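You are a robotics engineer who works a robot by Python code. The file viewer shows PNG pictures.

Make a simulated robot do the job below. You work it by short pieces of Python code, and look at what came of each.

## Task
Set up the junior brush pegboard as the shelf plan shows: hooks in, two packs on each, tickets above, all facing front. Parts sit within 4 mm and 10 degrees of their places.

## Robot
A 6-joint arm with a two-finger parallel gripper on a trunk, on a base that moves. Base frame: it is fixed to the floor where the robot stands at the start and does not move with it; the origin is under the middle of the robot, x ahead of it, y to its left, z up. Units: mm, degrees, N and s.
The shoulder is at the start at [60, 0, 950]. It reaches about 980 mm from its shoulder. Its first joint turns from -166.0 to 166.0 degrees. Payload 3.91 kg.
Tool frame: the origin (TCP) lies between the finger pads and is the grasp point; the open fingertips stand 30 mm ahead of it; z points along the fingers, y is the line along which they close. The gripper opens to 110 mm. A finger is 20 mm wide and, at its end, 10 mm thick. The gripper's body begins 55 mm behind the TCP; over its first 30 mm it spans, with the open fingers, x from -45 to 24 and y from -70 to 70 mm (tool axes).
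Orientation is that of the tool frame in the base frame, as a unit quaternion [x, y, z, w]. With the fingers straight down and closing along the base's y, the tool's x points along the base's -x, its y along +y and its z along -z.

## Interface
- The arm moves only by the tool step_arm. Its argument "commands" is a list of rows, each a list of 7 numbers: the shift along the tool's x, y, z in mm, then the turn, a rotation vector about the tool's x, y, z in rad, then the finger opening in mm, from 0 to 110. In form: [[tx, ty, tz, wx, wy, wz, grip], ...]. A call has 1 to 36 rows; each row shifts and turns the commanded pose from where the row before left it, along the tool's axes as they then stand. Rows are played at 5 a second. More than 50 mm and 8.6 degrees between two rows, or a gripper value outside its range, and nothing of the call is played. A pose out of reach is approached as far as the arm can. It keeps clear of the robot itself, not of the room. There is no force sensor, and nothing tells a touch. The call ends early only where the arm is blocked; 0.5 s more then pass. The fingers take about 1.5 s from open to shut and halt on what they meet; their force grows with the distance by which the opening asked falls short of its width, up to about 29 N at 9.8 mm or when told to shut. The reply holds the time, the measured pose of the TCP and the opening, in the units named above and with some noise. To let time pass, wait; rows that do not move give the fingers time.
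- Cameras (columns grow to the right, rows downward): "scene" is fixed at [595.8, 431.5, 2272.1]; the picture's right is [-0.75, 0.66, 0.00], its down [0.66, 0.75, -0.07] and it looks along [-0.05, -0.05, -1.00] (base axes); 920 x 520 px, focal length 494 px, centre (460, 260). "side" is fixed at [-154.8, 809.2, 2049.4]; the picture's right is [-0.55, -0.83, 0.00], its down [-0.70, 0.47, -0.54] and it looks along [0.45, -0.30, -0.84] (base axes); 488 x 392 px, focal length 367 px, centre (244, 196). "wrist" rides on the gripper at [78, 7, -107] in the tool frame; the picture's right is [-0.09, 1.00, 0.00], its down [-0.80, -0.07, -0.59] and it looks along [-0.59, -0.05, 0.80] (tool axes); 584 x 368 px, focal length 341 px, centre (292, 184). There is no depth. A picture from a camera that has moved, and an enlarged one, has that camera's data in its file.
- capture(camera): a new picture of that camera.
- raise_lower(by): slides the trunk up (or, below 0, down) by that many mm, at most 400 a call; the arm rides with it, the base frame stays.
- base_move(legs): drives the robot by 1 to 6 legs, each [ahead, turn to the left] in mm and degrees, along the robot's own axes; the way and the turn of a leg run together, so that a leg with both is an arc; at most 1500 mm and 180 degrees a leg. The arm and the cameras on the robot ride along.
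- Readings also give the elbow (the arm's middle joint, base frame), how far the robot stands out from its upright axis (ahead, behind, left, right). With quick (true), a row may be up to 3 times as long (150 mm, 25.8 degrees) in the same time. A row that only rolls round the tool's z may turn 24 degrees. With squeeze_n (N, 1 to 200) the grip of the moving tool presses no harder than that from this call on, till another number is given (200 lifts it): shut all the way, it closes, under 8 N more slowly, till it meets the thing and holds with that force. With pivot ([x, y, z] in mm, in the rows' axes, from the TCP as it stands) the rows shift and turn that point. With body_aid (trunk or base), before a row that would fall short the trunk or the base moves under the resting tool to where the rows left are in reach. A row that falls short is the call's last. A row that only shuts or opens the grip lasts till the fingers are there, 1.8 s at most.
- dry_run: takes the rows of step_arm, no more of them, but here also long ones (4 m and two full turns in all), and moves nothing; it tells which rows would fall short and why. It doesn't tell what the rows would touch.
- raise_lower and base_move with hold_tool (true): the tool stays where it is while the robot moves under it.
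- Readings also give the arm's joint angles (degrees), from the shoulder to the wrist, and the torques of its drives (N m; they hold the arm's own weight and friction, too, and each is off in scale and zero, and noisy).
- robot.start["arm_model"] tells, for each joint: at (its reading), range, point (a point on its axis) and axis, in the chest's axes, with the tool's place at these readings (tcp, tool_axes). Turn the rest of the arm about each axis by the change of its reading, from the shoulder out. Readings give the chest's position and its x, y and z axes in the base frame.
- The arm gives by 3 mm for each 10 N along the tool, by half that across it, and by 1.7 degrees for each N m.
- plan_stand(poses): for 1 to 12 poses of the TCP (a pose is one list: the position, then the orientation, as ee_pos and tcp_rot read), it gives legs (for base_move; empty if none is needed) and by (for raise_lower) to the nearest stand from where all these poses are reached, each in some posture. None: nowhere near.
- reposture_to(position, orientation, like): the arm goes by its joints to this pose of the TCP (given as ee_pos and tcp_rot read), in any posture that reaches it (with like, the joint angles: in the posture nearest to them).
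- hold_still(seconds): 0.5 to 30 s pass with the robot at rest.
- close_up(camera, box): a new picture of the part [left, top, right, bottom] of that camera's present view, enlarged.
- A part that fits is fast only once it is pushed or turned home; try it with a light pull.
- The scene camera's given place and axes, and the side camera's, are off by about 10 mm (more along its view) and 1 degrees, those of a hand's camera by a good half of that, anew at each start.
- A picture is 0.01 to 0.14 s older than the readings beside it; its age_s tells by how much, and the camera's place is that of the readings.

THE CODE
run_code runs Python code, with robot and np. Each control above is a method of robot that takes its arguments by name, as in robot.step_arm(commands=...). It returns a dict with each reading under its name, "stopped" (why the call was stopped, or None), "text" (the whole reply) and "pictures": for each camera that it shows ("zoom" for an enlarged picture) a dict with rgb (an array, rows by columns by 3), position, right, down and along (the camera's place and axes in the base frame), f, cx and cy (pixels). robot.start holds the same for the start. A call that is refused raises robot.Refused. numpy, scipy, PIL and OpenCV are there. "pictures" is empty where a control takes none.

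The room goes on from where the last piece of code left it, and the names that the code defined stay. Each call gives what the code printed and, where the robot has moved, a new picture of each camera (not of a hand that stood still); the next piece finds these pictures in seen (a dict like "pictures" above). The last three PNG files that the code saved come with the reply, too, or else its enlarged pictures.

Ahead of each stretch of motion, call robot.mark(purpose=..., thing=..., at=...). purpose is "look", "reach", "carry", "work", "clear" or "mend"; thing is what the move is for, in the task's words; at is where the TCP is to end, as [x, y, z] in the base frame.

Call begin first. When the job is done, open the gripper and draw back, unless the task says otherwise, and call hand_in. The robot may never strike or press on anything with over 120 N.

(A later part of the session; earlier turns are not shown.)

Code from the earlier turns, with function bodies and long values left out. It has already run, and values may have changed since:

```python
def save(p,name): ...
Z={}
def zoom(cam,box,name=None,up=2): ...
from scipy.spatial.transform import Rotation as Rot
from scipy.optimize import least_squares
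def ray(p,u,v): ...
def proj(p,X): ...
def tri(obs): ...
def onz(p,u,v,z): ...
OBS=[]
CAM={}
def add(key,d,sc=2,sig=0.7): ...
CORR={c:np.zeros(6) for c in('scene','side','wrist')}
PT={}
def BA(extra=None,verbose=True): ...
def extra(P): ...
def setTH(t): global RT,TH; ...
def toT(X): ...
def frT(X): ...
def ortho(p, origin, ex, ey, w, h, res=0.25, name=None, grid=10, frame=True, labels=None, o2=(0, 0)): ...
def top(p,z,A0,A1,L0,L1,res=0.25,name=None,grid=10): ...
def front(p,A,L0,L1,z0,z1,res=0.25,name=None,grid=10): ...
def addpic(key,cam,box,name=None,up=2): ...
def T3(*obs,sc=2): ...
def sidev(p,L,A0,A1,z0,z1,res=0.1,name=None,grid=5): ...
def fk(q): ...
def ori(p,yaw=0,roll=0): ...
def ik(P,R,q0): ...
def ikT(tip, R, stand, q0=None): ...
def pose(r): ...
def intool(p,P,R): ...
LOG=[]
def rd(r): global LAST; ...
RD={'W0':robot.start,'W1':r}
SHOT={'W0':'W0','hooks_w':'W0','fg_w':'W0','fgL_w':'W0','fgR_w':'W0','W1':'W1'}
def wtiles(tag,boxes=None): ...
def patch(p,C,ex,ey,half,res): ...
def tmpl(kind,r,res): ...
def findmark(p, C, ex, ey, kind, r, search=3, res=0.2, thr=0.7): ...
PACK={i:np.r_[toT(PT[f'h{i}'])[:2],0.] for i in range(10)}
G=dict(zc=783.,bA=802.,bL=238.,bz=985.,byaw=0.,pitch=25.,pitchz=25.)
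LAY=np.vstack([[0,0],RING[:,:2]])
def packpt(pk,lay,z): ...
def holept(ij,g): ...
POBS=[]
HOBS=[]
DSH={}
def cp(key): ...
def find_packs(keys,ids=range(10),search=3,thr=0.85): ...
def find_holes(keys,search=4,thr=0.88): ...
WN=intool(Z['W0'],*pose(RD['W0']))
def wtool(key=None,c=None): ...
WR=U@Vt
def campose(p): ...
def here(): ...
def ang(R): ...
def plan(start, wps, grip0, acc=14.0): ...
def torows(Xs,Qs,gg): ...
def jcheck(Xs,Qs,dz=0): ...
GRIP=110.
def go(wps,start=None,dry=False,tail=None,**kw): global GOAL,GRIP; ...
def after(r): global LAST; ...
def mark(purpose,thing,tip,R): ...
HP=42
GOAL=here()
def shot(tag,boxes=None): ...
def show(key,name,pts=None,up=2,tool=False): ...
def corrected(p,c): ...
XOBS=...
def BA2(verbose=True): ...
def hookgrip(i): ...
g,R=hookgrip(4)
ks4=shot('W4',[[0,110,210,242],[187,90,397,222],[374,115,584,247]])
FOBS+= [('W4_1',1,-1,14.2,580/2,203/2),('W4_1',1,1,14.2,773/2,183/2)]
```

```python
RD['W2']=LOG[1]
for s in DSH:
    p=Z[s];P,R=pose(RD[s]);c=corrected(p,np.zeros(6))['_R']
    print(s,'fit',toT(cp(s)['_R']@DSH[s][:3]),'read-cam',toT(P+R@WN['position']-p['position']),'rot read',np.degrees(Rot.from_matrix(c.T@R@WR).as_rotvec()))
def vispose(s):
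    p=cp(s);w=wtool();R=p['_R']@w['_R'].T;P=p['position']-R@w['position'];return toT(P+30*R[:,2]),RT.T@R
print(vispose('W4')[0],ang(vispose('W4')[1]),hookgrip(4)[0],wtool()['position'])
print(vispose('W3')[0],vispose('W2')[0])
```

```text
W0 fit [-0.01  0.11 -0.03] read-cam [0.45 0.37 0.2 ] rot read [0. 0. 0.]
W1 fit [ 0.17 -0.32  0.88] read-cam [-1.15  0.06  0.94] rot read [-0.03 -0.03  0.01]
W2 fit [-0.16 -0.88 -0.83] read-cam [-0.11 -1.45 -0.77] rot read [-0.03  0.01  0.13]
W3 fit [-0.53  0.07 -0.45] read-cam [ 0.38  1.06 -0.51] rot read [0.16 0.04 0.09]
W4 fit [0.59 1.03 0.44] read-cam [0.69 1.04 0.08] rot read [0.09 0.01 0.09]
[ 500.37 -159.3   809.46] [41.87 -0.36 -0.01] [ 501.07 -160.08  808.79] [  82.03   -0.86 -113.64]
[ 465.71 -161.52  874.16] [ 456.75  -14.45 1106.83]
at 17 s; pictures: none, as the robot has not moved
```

```python
WT=0.65
def shiftof(p,r):
    P,_=pose(r);_,R=campose(p);return WT*(P+R@WN['position']-p['position'])
for s in list(DSH):
    d=shiftof(Z[s],RD[s])
    for k in [k for k in Z if k==s or SHOT.get(k)==s]:Z[k]['position']=Z[k]['position']+d
    DSH[s][:3]-=d@corrected(Z[s],np.zeros(6))['_R']
SIG_SH=[.45,.45,.45,.02,.02,.02]
def here():
    p=robot.capture(camera='wrist')['pictures']['wrist'];P,R=campose(p);P=P+shiftof(p,LAST);return toT(P+30*R[:,2]),RT.T@R
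def shot(tag,boxes=None):
    Z[tag]=robot.capture(camera='wrist')['pictures']['wrist'];CAM[tag]='wrist';SHOT[tag]=tag;RD[tag]=LAST;DSH.pop(tag,None)
    d=shiftof(Z[tag],LAST);ks=wtiles(tag,boxes)
    for k in ks+[tag]:Z[k]['position']=Z[k]['position']+d
    return ks
def pocketL(i,kind='P'):
    c=np.mean([toT(PT[n])[1] for n in PT if n[0]=='P' and n[2]=='f']);return c+(2-i)*(toT(PT['P0fl'])[1]+toT(PT['P0fr'])[1]-toT(PT['P4fl'])[1]-toT(PT['P4fr'])[1])/8
zP=np.mean([PT[n][2] for n in PT if n[0]=='P' and n[2]=='f']);print([pocketL(i) for i in range(5)],zP)
X,Q=vispose('W4');g,R=hookgrip(4)
g=np.array([X[0],g[1],X[2]])
kt=(toT(PT['k4fl'])+toT(PT['k4fr']))/2;lean=np.radians(3.5)
bot=kt+[1.5+45*np.sin(lean),0,-45];HB=(bot-g)@R;print('plate bottom rel tip, tool axes',HB)
RI=ori(HP+3.5)
pre=np.array([G['bA']-5-7,pocketL(0),zP+14])-RI@HB;print(pre)
mark('reach','hook',g,R)
go([dict(p=g,R=R,g=10)],start=(X,Q),tail=[0])
wps=[dict(p=g+[0,0,45],R=R,g=0,v=16,b=15),dict(p=[540,-90,960],R=ori(44),b=80),dict(p=pre+[-70,-30,10],R=RI,b=40),dict(p=pre,R=RI,v=22)]
go(wps,start=(g,R),dry=True)
addpic('tmp','wrist',[232,80,392,180]);show('tmp','a.png')
```

```text
[np.float64(441.8489566865213), np.float64(337.39557036374225), np.float64(232.94218404096318), np.float64(128.48879771818412), np.float64(24.03541139540505)] 1028.2054346207676
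plate bottom rel tip, tool axes [ 2.28  0.   33.42]
[ 765.09  441.85 1067.64]
t 17.9 tip [ 499.72 -158.98  809.78] ang [41.91  0.14 -0.02] err [-0.65  1.1   0.33] [-0.01 -0.09  0.14] read-cam [ 0.35  0.46 -0.26] w 3.1 q [  66.   13.  111.   60.   51. -103.] z 760.2  
joints min [ -22.  -11.   65.  -18.   45. -103.    0.] max [ 66.  16. 111.  60.  59.  26.   0.] step [ 7.  4.  6.  7.  3. 10.  0.] end [-22.  16.  65. -18.  59.  26.   0.] rows 23
every row is in reach
at 18 s; pictures: scene, wrist, side, a.png
```

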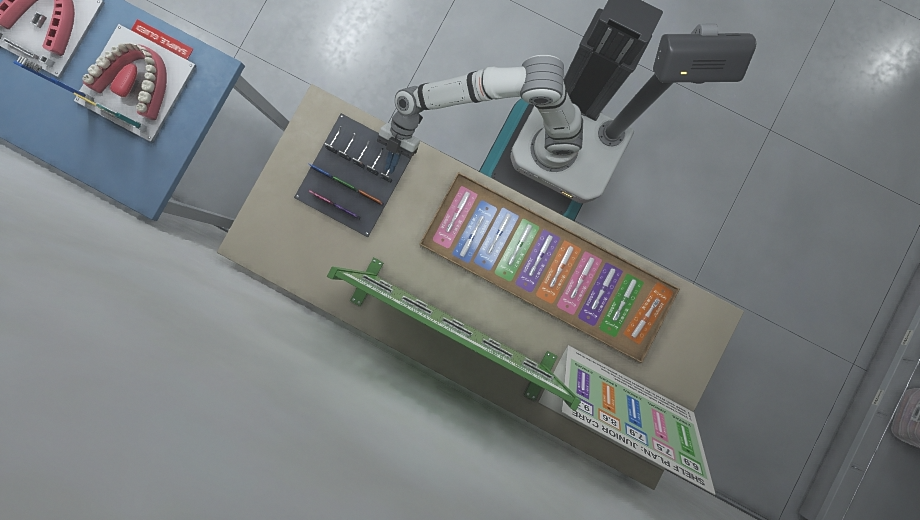

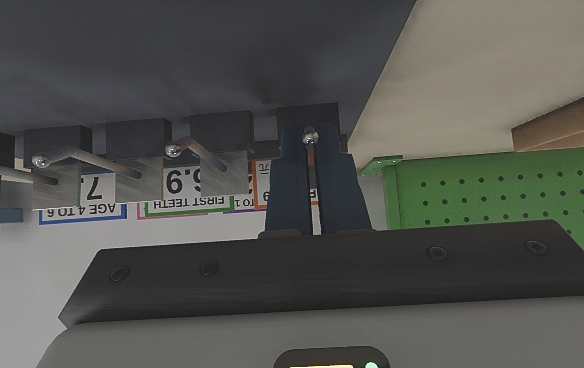

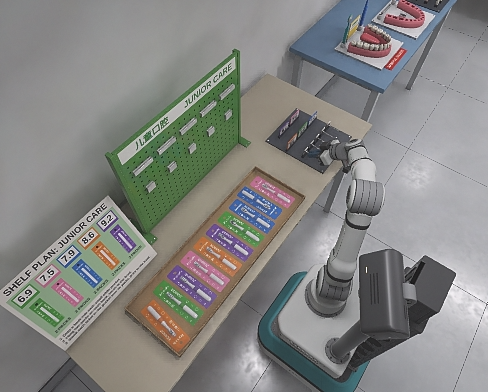

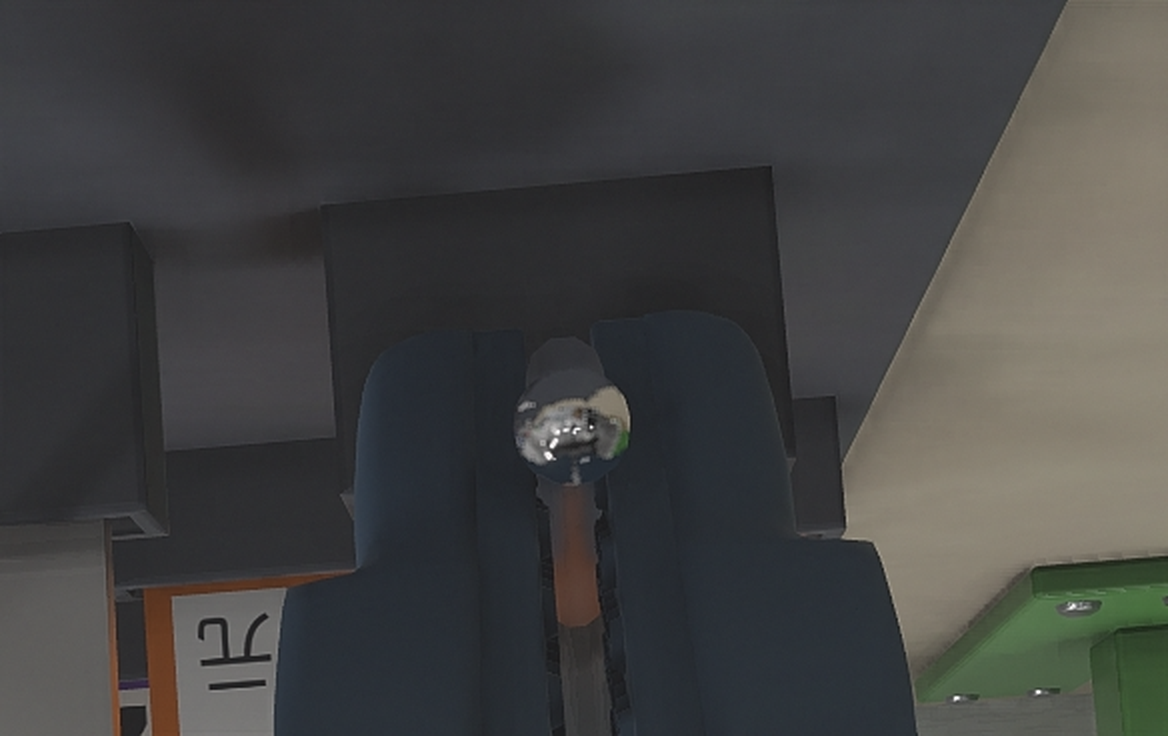

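```python
mark('carry','hook',pre,RI)
go(wps,start=(g,R))
ks5=shot('W5')
print(find_holes(ks5,search=4,thr=.88))
for k in ks5:
    o=[q for q in HOBS if q[0]==k]
    if o:
        e=np.array([proj(cp(k),frT(holept(q[1:3],G)))-q[3:] for q in o]);print(k,len(o),e.mean(0),e.std(0))
addpic('W5_z','wrist',[237,50,377,150]);SHOT['W5_z']='W5';Z['W5_z']['position']=Z['W5']['position'];show('W5_z','a.png',[PT[n] for n in PT])
def zoomat(key,cam,X,half,name=None,up=2):
    u,v=proj(cp('S0' if cam=='scene' else 'D0'),frT(X));H,W=Z['S0' if cam=='scene' else 'D0']['rgb'].shape[:2]
    return addpic(key,cam,[float(u-half*W/H),float(v-half),float(u+half*W/H),float(v+half)],name,up)
zoomat('tmp_c','scene',[780,442,1060],22,'b.png',1);zoomat('tmp_s','side',[780,442,1050],22,'c.png',2)
```

```text
t 23.0 tip [ 762.55  442.91 1071.99] ang [45.3   0.22  0.29] err [-2.55  1.06  4.35] [ 0.29 -0.2   0.22] read-cam [0.29 0.13 0.38] w 3.1 q [-22.  15.  65. -18.  59.  25.] z 760.2  
33
W5_0 9 [-1.55 -2.42] [0.84 0.39]
W5_1 9 [-4.77 -3.57] [1.16 0.53]
W5_3 11 [-1.08 -4.81] [0.94 0.53]
W5_4 3 [-3.7  -5.29] [0.39 0.28]
W5_5 1 [-6.51 -6.64] [0. 0.]
at 23 s; pictures: scene, wrist, side, a.png, b.png, c.png
```

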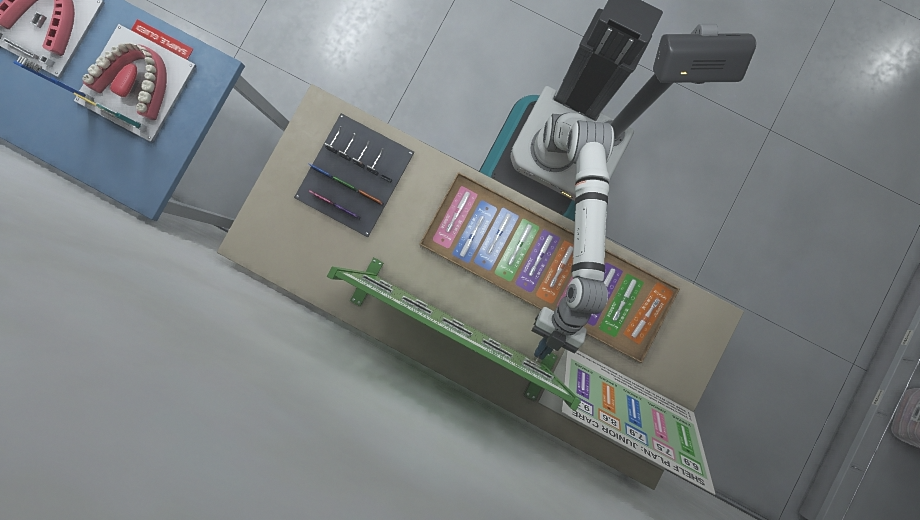

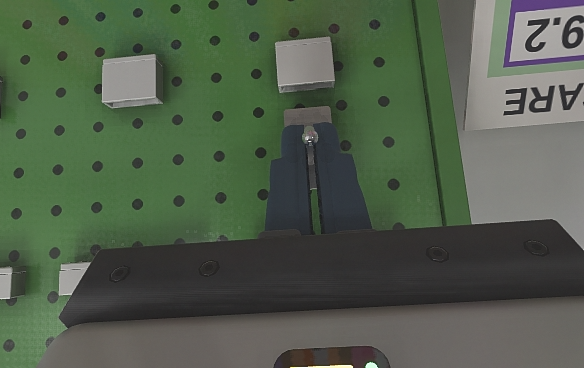

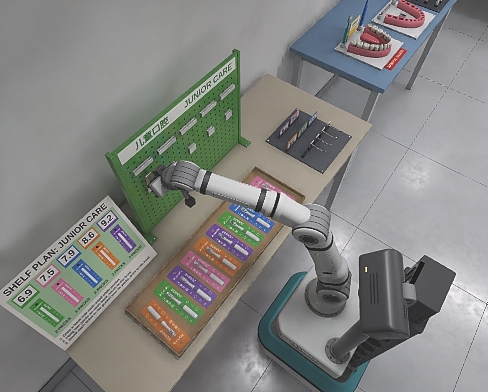

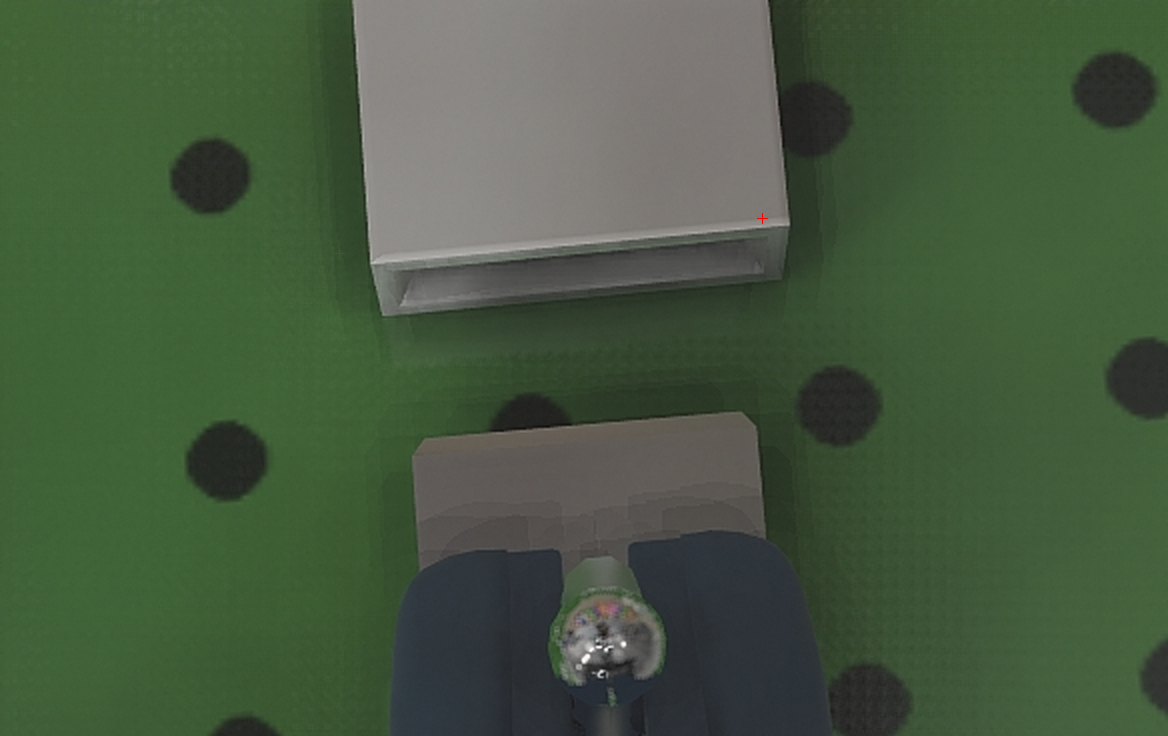

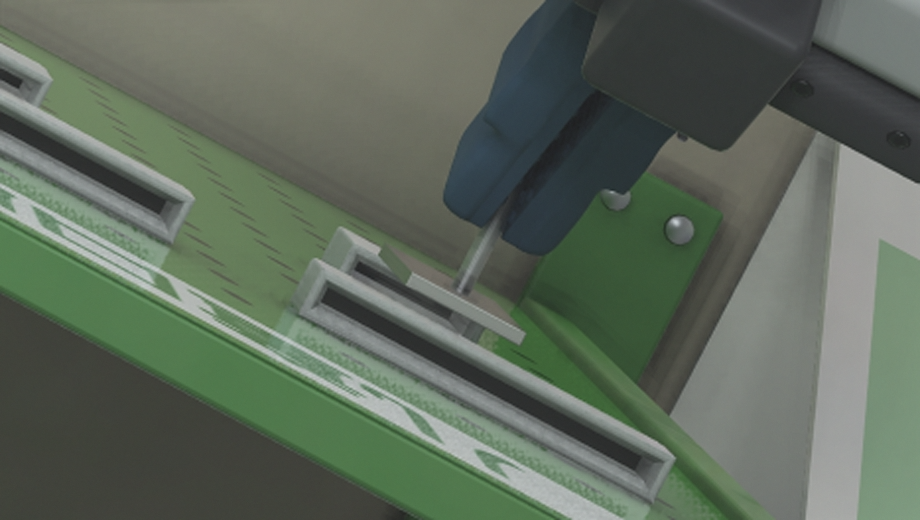

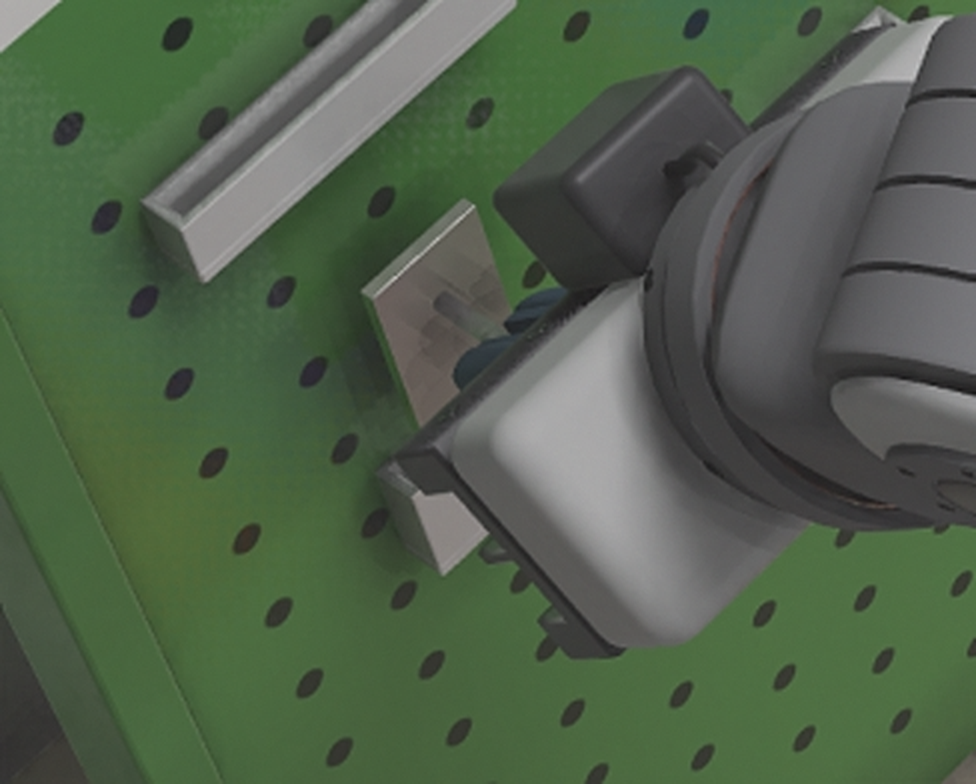

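```python
def TT(X,Q):
    T=np.eye(4);T[:3,:3]=Q;T[:3,3]=X;return T
def angR(p,y,r):return Rot.from_euler('z',y,degrees=True).as_matrix()@Rot.from_euler('x',r,degrees=True).as_matrix()@ori(p)
def QQ(s):return RT.T@campose(Z[s])[1]
T=TT([456.75,-15.3,1106.0],ori(90,0.42))
for (Xs_,Qs_),(Xg,Qg),s in [(([456.75,-14.45,1106.83],QQ('W2')),([467.33,-159.92,875.75],ori(42)),'W3'),(([466.25,-161.61,874.63],QQ('W3')),([501.1,-159.88,809.8],ori(42)),'W4'),((X,Q),(g,R),'W4'),((g,R),(pre,RI),'W5')]:
    T=T@np.linalg.inv(TT(Xs_,Qs_))@TT(Xg,Qg);v=vispose(s) if s!='W5' else here()
    print(s,'cmd',T[:3,3],ang(T[:3,:3]),'act',v[0],ang(v[1]))
CMD=(T[:3,3].copy(),T[:3,:3].copy())
add('W5_z',dict(P0fr=(371,264),P0fl=(789,223)),2,0.7)
# earlier scene picks of the pocket corners took in part of the front face: trust them less
OBS[:]=[(o[:4]+(3.0,) if (o[0][0] in 'PT' and o[1].startswith('board_')) else o) for o in OBS]
BA2();print(vispose('W5')[0],ang(vispose('W5')[1]),wtool()['position'])
for n in sorted(PT):
    if n[0] in 'P' or n[:2]=='k4':print(n,toT(PT[n]))
show('W5_1','a.png',[PT[n] for n in PT]);show('W5_0','b.png',[PT[n] for n in PT])
```

```text
W3 cmd [ 466.91 -160.82  874.93] [42.09 -0.02 -0.01] act [ 465.71 -161.52  874.16] [42.18  0.1  -0.35]
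W4 cmd [ 501.85 -158.79  810.16] [41.92 -0.1   0.32] act [ 500.37 -159.3   809.46] [41.87 -0.36 -0.01]
W4 cmd [ 501.86 -159.57  810.16] [42.04  0.26  0.33] act [ 500.37 -159.3   809.46] [41.87 -0.36 -0.01]
W5 cmd [ 764.04  442.06 1071.6 ] [45.54  0.26  0.33] act [ 762.55  442.91 1071.99] [45.3   0.22  0.29]
cost 84.7 {'scene': array([  5.96,   2.59, -10.59,  -0.76,  -0.51,   0.41]), 'side': array([ 3.02,  1.39,  5.44, -0.01, -0.11, -0.61]), 'wrist': array([-7.98,  1.12, -7.65,  0.07, -0.13,  0.25])} 
 {'W0': array([-0.02, -0.24, -0.11,  0.01,  0.  , -0.  ]), 'W1': array([-0.25,  0.87, -0.15, -0.  , -0.01,  0.01]), 'W2': array([-0.02, -0.25, -0.13, -0.01, -0.02,  0.02]), 'W3': array([-0.64,  0.16, -1.07,  0.  ,  0.01, -0.01]), 'W4': array([ 0.46,  0.57, -0.26, -0.01,  0.02,  0.03]), 'W5': array([-0.51, -0.96,  0.85,  0.04, -0.02, -0.09])} 
 {'zc': 783.95, 'bA': 798.86, 'bL': 238.32, 'bz': 988.98, 'byaw': -0.11, 'pitch': 25.0, 'pitchz': 25.01, 'fx': 9.63, 'fd': 0.7, 'fz': 30.77, 'fd2': 0.9}
sd wrist [0.14 0.54 0.63 0.02 0.03 0.02] {'zc': 0.63, 'bA': 0.58, 'bL': 0.35, 'bz': 0.57, 'byaw': 0.03, 'pitch': 0.02, 'pitchz': 0.02, 'fx': 0.15, 'fd': 0.4, 'fz': 1.07, 'fd2': 0.17}
   W1_0 16 rms [0.5 0.4] max 0.9
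   W1_1 12 rms [0.27 0.28] max 0.7
   W3_0 6 rms [0.38 0.18] max 0.8
   W3_1 6 rms [0.35 0.17] max 0.7
   W3_4 5 rms [0.56 0.31] max 1.2
   W4_0 11 rms [0.5  0.33] max 0.9
   W4_1 7 rms [0.7  0.42] max 1.6
   finger fgL_w [0.23 0.16]
   finger fgL_w [0.19 0.11]
   finger fgR_w [0.18 0.03]
   finger fgR_w [ 0.18 -0.11]
   finger W3_4 [ 0.   -0.12]
   finger W3_4 [0.25 0.01]
   finger W4_1 [ 0.12 -0.23]
   finger W4_1 [-0.08  0.08]
[ 763.18  442.37 1070.76] [45.34  0.22  0.2 ] [  81.95   -1.02 -113.42]
P0fl [ 788.46  459.67 1028.02]
P0fr [ 788.6   426.99 1028.08]
P1fl [ 788.25  353.55 1028.07]
P1fr [ 788.09  321.15 1028.06]
P2fl [ 788.07  249.2  1028.07]
P2fr [ 787.66  217.   1028.07]
P3fl [ 787.97  144.76 1028.06]
P3fr [ 787.75  112.62 1028.07]
P4fl [ 787.79   40.51 1028.06]
P4fr [ 788.05    7.91 1028.07]
k4fl [ 519.49 -147.17  830.36]
k4fr [ 519.28 -173.06  830.49]
at 23 s; pictures: a.png, b.png
```

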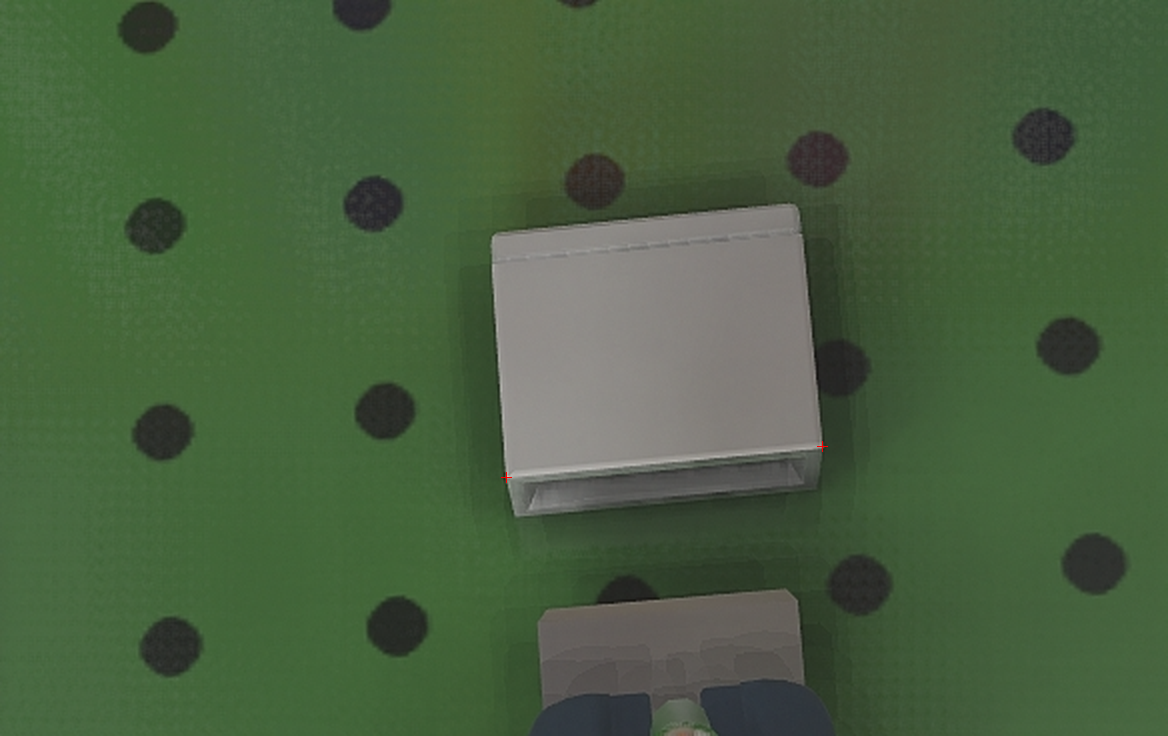

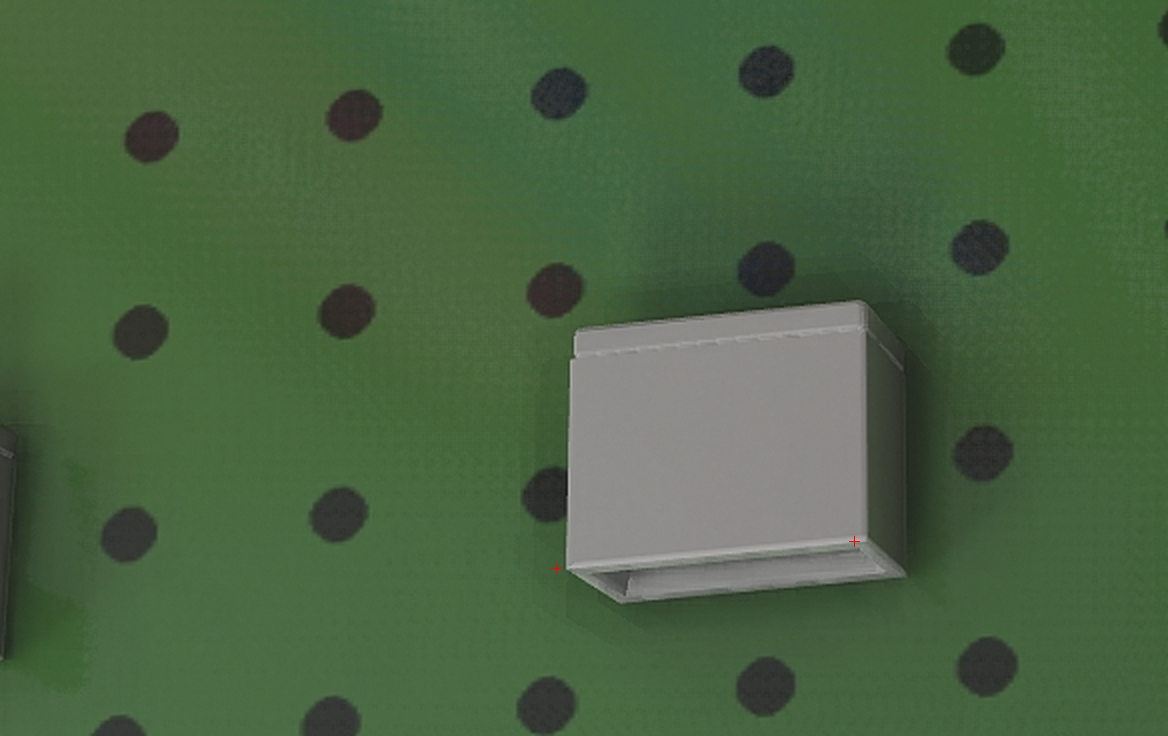

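```python
def onplane(p,u,v,ax,val):
    p=cp(p) if isinstance(p,str) else p
    o,d=ray(p,u,v);o=toT(o);d=toT(d);return o+d*(val-o[ax])/d[ax]
def bA(L):return G['bA']-(L-G['bL'])*np.radians(G['byaw'])
for k,b,f,L in[('W5_z',[(384,316),(781,279)],[(371,264),(789,223)],443),('W5_0',[(622,603),(906,577)],[(567,569),(868,541)],338)]:
    B=[onplane(k,u/2,v/2,0,bA(L)) for u,v in b];print('back',B,'board A',bA(L));z=np.mean(B,0)[2];print('front',[onplane(k,u/2,v/2,2,z) for u,v in f],[onplane(k,u/2,v/2,1,q[1]) for (u,v),q in zip(f,B)])
print('plate top fr',T3(('tmp_c',2*412,2*275),('tmp_s',471,205)),'fl',T3(('tmp_c',2*526,2*336),('tmp_s',371,299)))
for A in(784,786,788):
    a,b=[onplane('W5_z',u/2,v/2,0,A) for u,v in[(413,456),(757,427)]];print(A,a,b,b[1]-a[1],[onplane('W5_z',u/2,v/2,0,A+1) for u,v in[(424,438),(743,411)]])
X,Q=vispose('W5');print('pred bottom',X+Q@HB)
print('scene: bottom right corner',onplane('tmp_c',380,250,2,1046),onplane('tmp_c',385,245,2,1046))
print('pocket floor',onplane('W5_1',493/2,263/2,0,789.3),onplane('W5_1',493/2,235/2,0,789.3))
```

```text
back [array([ 799.25,  427.  , 1027.71]), array([ 799.25,  459.71, 1027.7 ])] board A 799.2491196903233
front [array([ 789.41,  426.94, 1027.7 ]), array([ 789.13,  459.74, 1027.7 ])] [array([ 788.61,  427.  , 1028.08]), array([ 788.8 ,  459.71, 1027.86])]
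back [array([ 799.05,  321.77, 1027.69]), array([ 799.05,  354.34, 1027.74])] board A 799.0500101682808
front [array([ 789.18,  321.66, 1027.72]), array([ 789.26,  354.59, 1027.72])] [array([ 789.01,  321.77, 1027.8 ]), array([ 789.81,  354.34, 1027.46])]
plate top fr (array([ 785.48,  429.41, 1089.68]), [0.04, 0.04]) fl (array([ 785.31,  455.13, 1089.52]), [0.2, 0.2])
784 [ 784.    429.53 1045.87] [ 784.    455.4  1046.02] 25.871195653120083 [array([ 785.  ,  430.4 , 1044.13]), array([ 785.  ,  454.55, 1044.28])]
786 [ 786.    429.41 1045.1 ] [ 786.    455.57 1045.25] 26.15878325606144 [array([ 787.  ,  430.29, 1043.35]), array([ 787. ,  454.7, 1043.5])]
788 [ 788.    429.29 1044.33] [ 788.    455.73 1044.49] 26.446370859002798 [array([ 789.  ,  430.17, 1042.56]), array([ 789.  ,  454.86, 1042.71])]
pred bottom [ 785.05  442.55 1045.39]
scene: bottom right corner [ 786.86  429.2  1046.  ] [ 785.45  429.64 1046.  ]
pocket floor [ 789.3   427.06 1003.56] [ 789.3   427.26 1000.35]
at 23 s; pictures: none, as the robot has not moved
```

```python
def go(wps,dry=False,tail=None,acc=14.,**kw):
    # waypoints are commanded fingertip poses
    global GRIP,GOAL,CMD
    Xs,Qs,gg=plan(CMD,wps,GRIP,acc);rows=torows(Xs,Qs,gg)
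    if tail is not None:rows+=[[0,0,0,0,0,0,float(g)] for g in tail]
    if dry:
        o=jcheck(Xs,Qs);print(robot.dry_run(commands=rows[:36])['text']);return Xs,Qs,o
    for i in range(0,len(rows),36):
        r=robot.step_arm(commands=rows[i:i+36],**kw)
        if r['stopped']:break
    GRIP=rows[-1][6];GOAL=CMD=(Xs[-1],Qs[-1]);after(r)
    if r['stopped']:raise RuntimeError(r['text'])
    return r
def grip(g,**kw):
    global GRIP
    r=robot.step_arm(commands=[[0,0,0,0,0,0,float(g)]],**kw);GRIP=float(g);after(r);return r
def locate(tag,boxes=None,packs=None,verbose=True):
    # hand pose from the marks the hand camera sees
    ks=shot(tag,boxes)
    for it in range(2):
        find_holes(ks,search=4,thr=.88)
        if packs is not None:find_packs(ks,ids=packs,search=4)
        ob=[(o[0],frT(holept(o[1:3],G)),o[3:]) for o in HOBS if o[0] in ks]+[(o[0],frT(packpt(PACK[o[1]],LAY[o[2]],G['zc'])),o[3:]) for o in POBS if o[0] in ks]
        base={k:corrected(Z[k],CORR['wrist']) for k in ks}
        def f(d):
            c={k:corrected(base[k],d) for k in ks};return np.r_[np.array([(proj(c[k],X)-uv)/0.5 for k,X,uv in ob]).ravel(),d/np.array([1,1,1,.03,.03,.03])]
        s=least_squares(f,np.zeros(6),loss='soft_l1');DSH[tag]=s.x
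        if np.abs(s.x[:3]).max()<2:break
    X,Q=vispose(tag)
    if verbose:print(tag,'marks',len(ob),'rms',round(float(np.sqrt(np.mean(s.fun[:-6]**2)))*.5,2) if ob else None,'shift',s.x,'tip',X,ang(Q),'minus cmd',X-CMD[0])
    return X,Q
def wz(tag,sfx,box,name=None,pts=None):
    k=tag+'_'+sfx;addpic(k,'wrist',box);SHOT[k]=tag;Z[k]['position']=Z[tag]['position']
    if name:show(k,name,pts)
    return k
C0=CMD[0].copy();d=np.array([7.4,0.95,0])
mark('carry','hook',C0+d+[0,0,-40],CMD[1])
go([dict(p=C0+d+[0,0,-8],v=10,b=3),dict(p=C0+d+[0,0,-21],v=5)])
X,Q=locate('W6');wz('W6','z',[237,70,377,160],'a.png');zoomat('tmp_c','scene',[780,442,1050],16,'b.png',1);
```

```text
t 24.1 tip [ 770.17  443.94 1050.94] ang [45.39  0.27  0.15] err [-1.27  0.93  0.34] [-0.18 -0.15  0.  ] read-cam [0.1  0.12 0.07] w 3.1 q [-21.  16.  67. -18.  56.  26.] z 760.1  
W6 marks 31 rms 0.17 shift [-0.67  0.2   0.88 -0.06  0.    0.04] tip [ 771.07  443.22 1051.13] [45.33  0.26  0.19] minus cmd [-0.37  0.21  0.53]
at 24 s; pictures: scene, wrist, side, a.png, b.png
```

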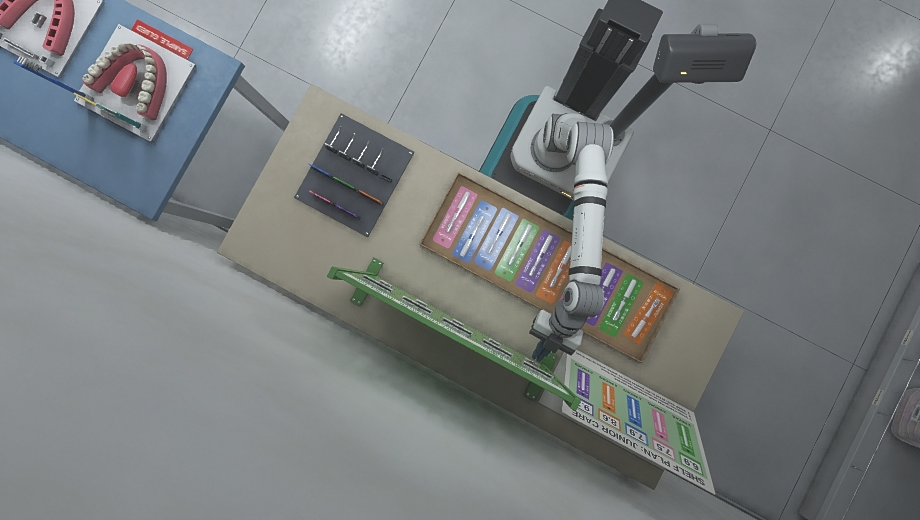

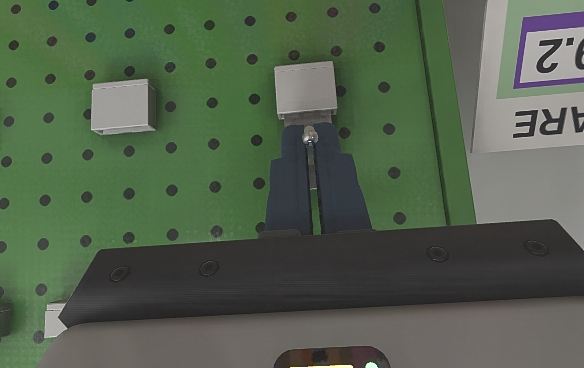

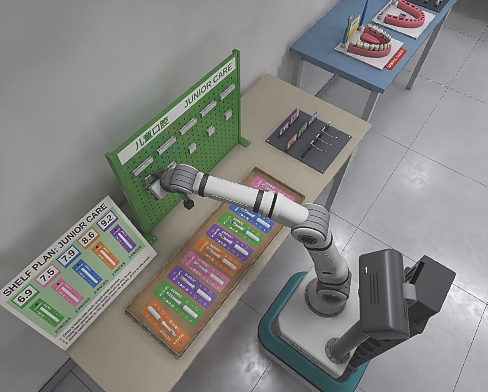

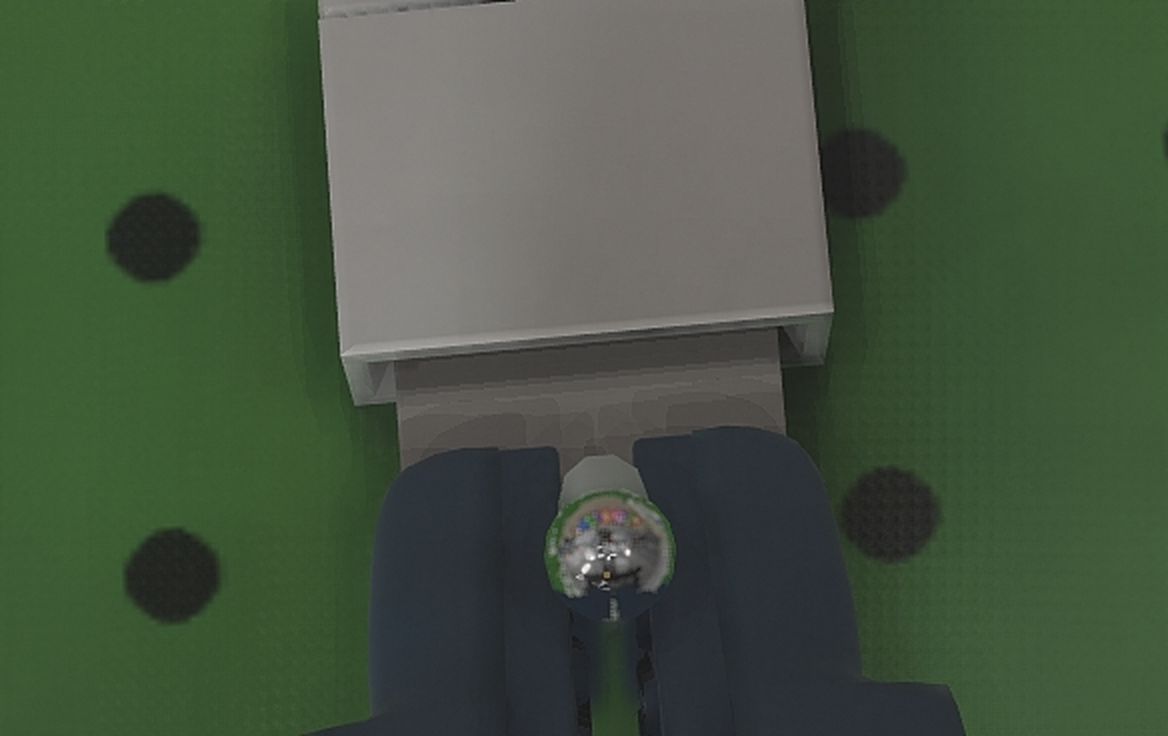

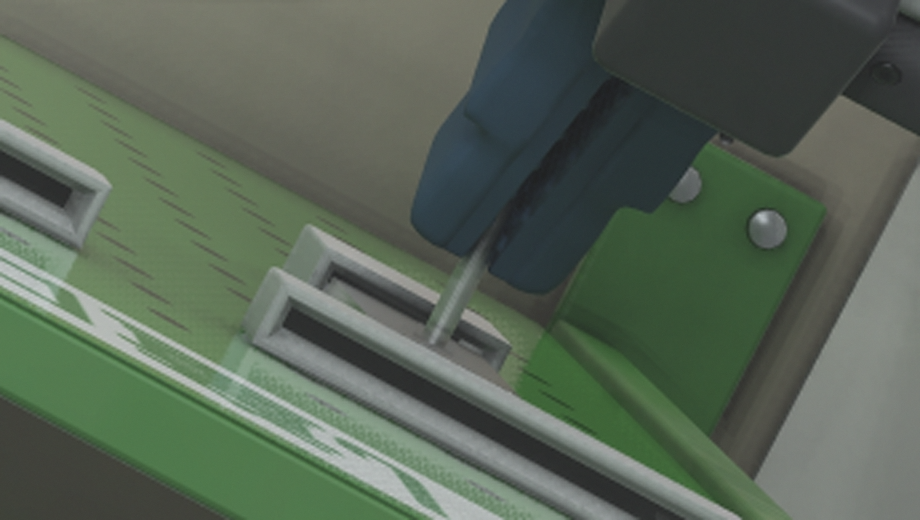

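```python
C1=CMD[0].copy()
mark('work','hook',C1+[-.3,0,-22],CMD[1])
go([dict(p=C1+[-.3,0,-22],v=7)])
X,Q=locate('W7');wz('W7','z',[237,70,377,200],'a.png');zoomat('tmp_s','side',[780,442,1030],20,'b.png',2);print(LAST['joint torques'],LOG[-2]['joint torques'])
```

```text
t 25.2 tip [ 770.75  443.94 1030.78] ang [45.03  0.3   0.33] err [-0.38  0.93  2.17] [ 0.   -0.51  0.03] read-cam [ 0.01 -0.34 -0.11] w 3.1 q [-21.  15.  72. -19.  52.  28.] z 760.2  
W7 marks 35 rms 0.18 shift [-1.03  0.58  0.39  0.16  0.01 -0.03] tip [ 771.04  442.9  1030.76] [45.19  0.32  0.31] minus cmd [-0.1  -0.11  2.16]
[0.81, -15.49, 0.26, -8.18, -0.22, -0.1, 0.05] [0.52, -18.27, -0.23, -9.47, -0.31, -0.71, 0.01]
at 25 s; pictures: scene, wrist, side, a.png, b.png
```

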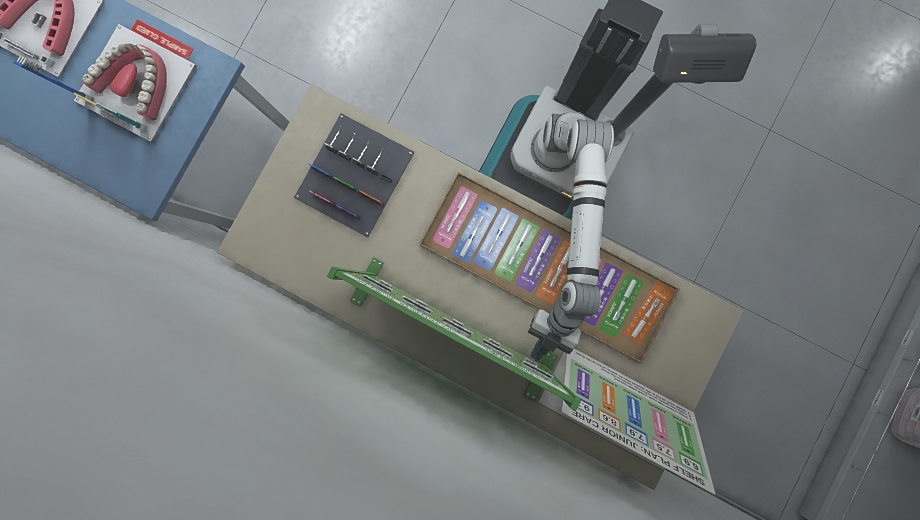

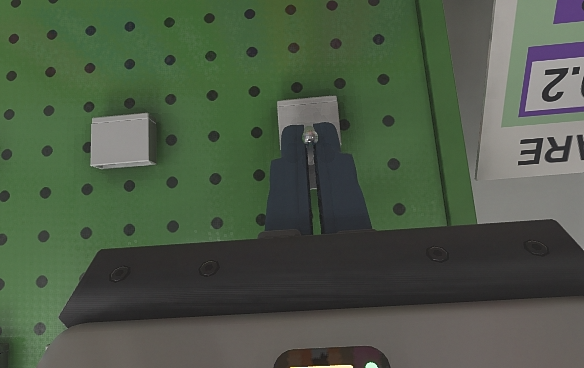

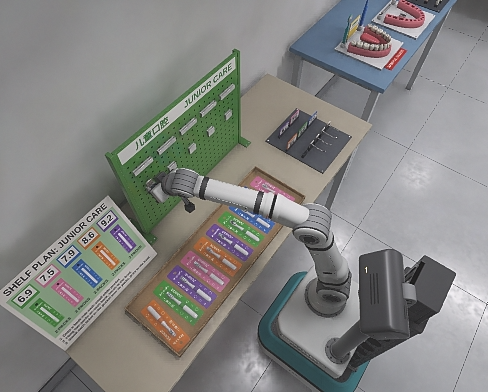

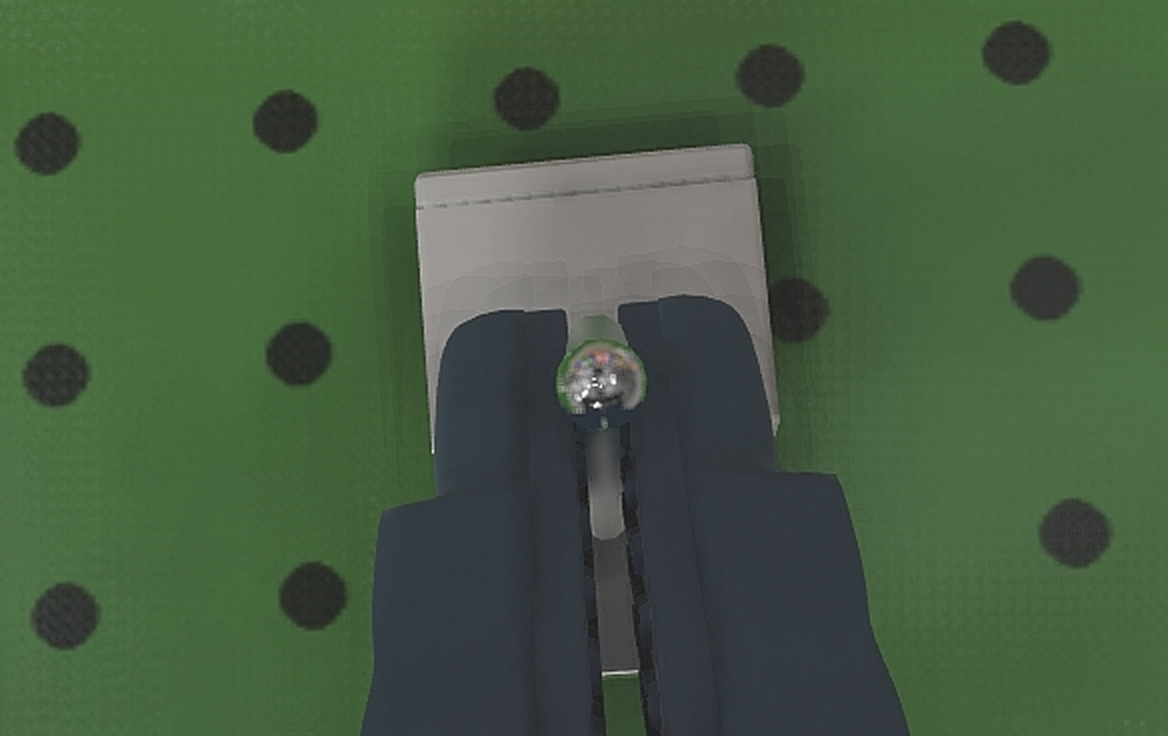

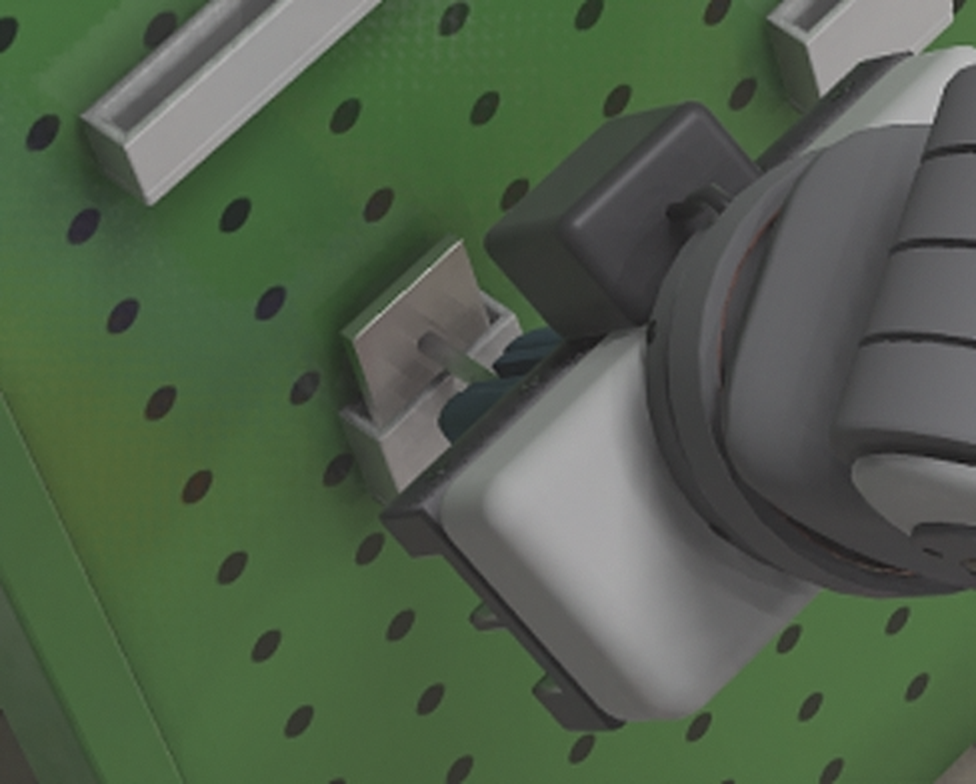

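```python
BM=np.array([-1.4,-0.4,-0.7])
def fetch_hook(i):
    C=CMD[0].copy();g,R=hookgrip(i);g=g-BM
    mark('clear','hook',C+[-60,-10,55],CMD[1]);grip(15)
    mark('reach','hook',g,R)
    go([dict(p=C+[-62,0,58],R=ori(45),g=15,v=26,b=35),dict(p=[500,g[1]+90,950],R=ori(43),g=18,b=90),dict(p=g+[-30,0,55],R=R,g=18,b=30),dict(p=g,R=R,g=16,v=20)])
    addpic('tmp','wrist',[232,80,392,180]);show('tmp','a.png',[[0,0,30],[2.3,0,63],[-9.6,0,30],[9.6,0,30]],tool=True)
fetch_hook(3)
zoomat('hk0_s','side',[765,443,1030],18,'b.png',2);zoomat('hk0_c','scene',[765,443,1030],22,'c.png',1);
```

```text
t 25.9 tip [ 770.86  443.61 1028.85] ang [45.4   0.41  0.01] err [-0.28  0.6   0.25] [-0.32 -0.14  0.15] read-cam [-0.09 -0.68  0.21] w 14.7 q [-21.  15.  72. -19.  52.  28.] z 760.1  
t 31.8 tip [ 500.49 -208.81  809.43] ang [42.01  0.2  -0.17] err [-1.95 -1.13 -0.14] [-0.17  0.01  0.2 ] read-cam [ 0.35 -0.24 -0.09] w 16.2 q [  68.   19.  102.   58.   54. -102.] z 760.1
at 32 s; pictures: scene, wrist, side, a.png, b.png, c.png
```

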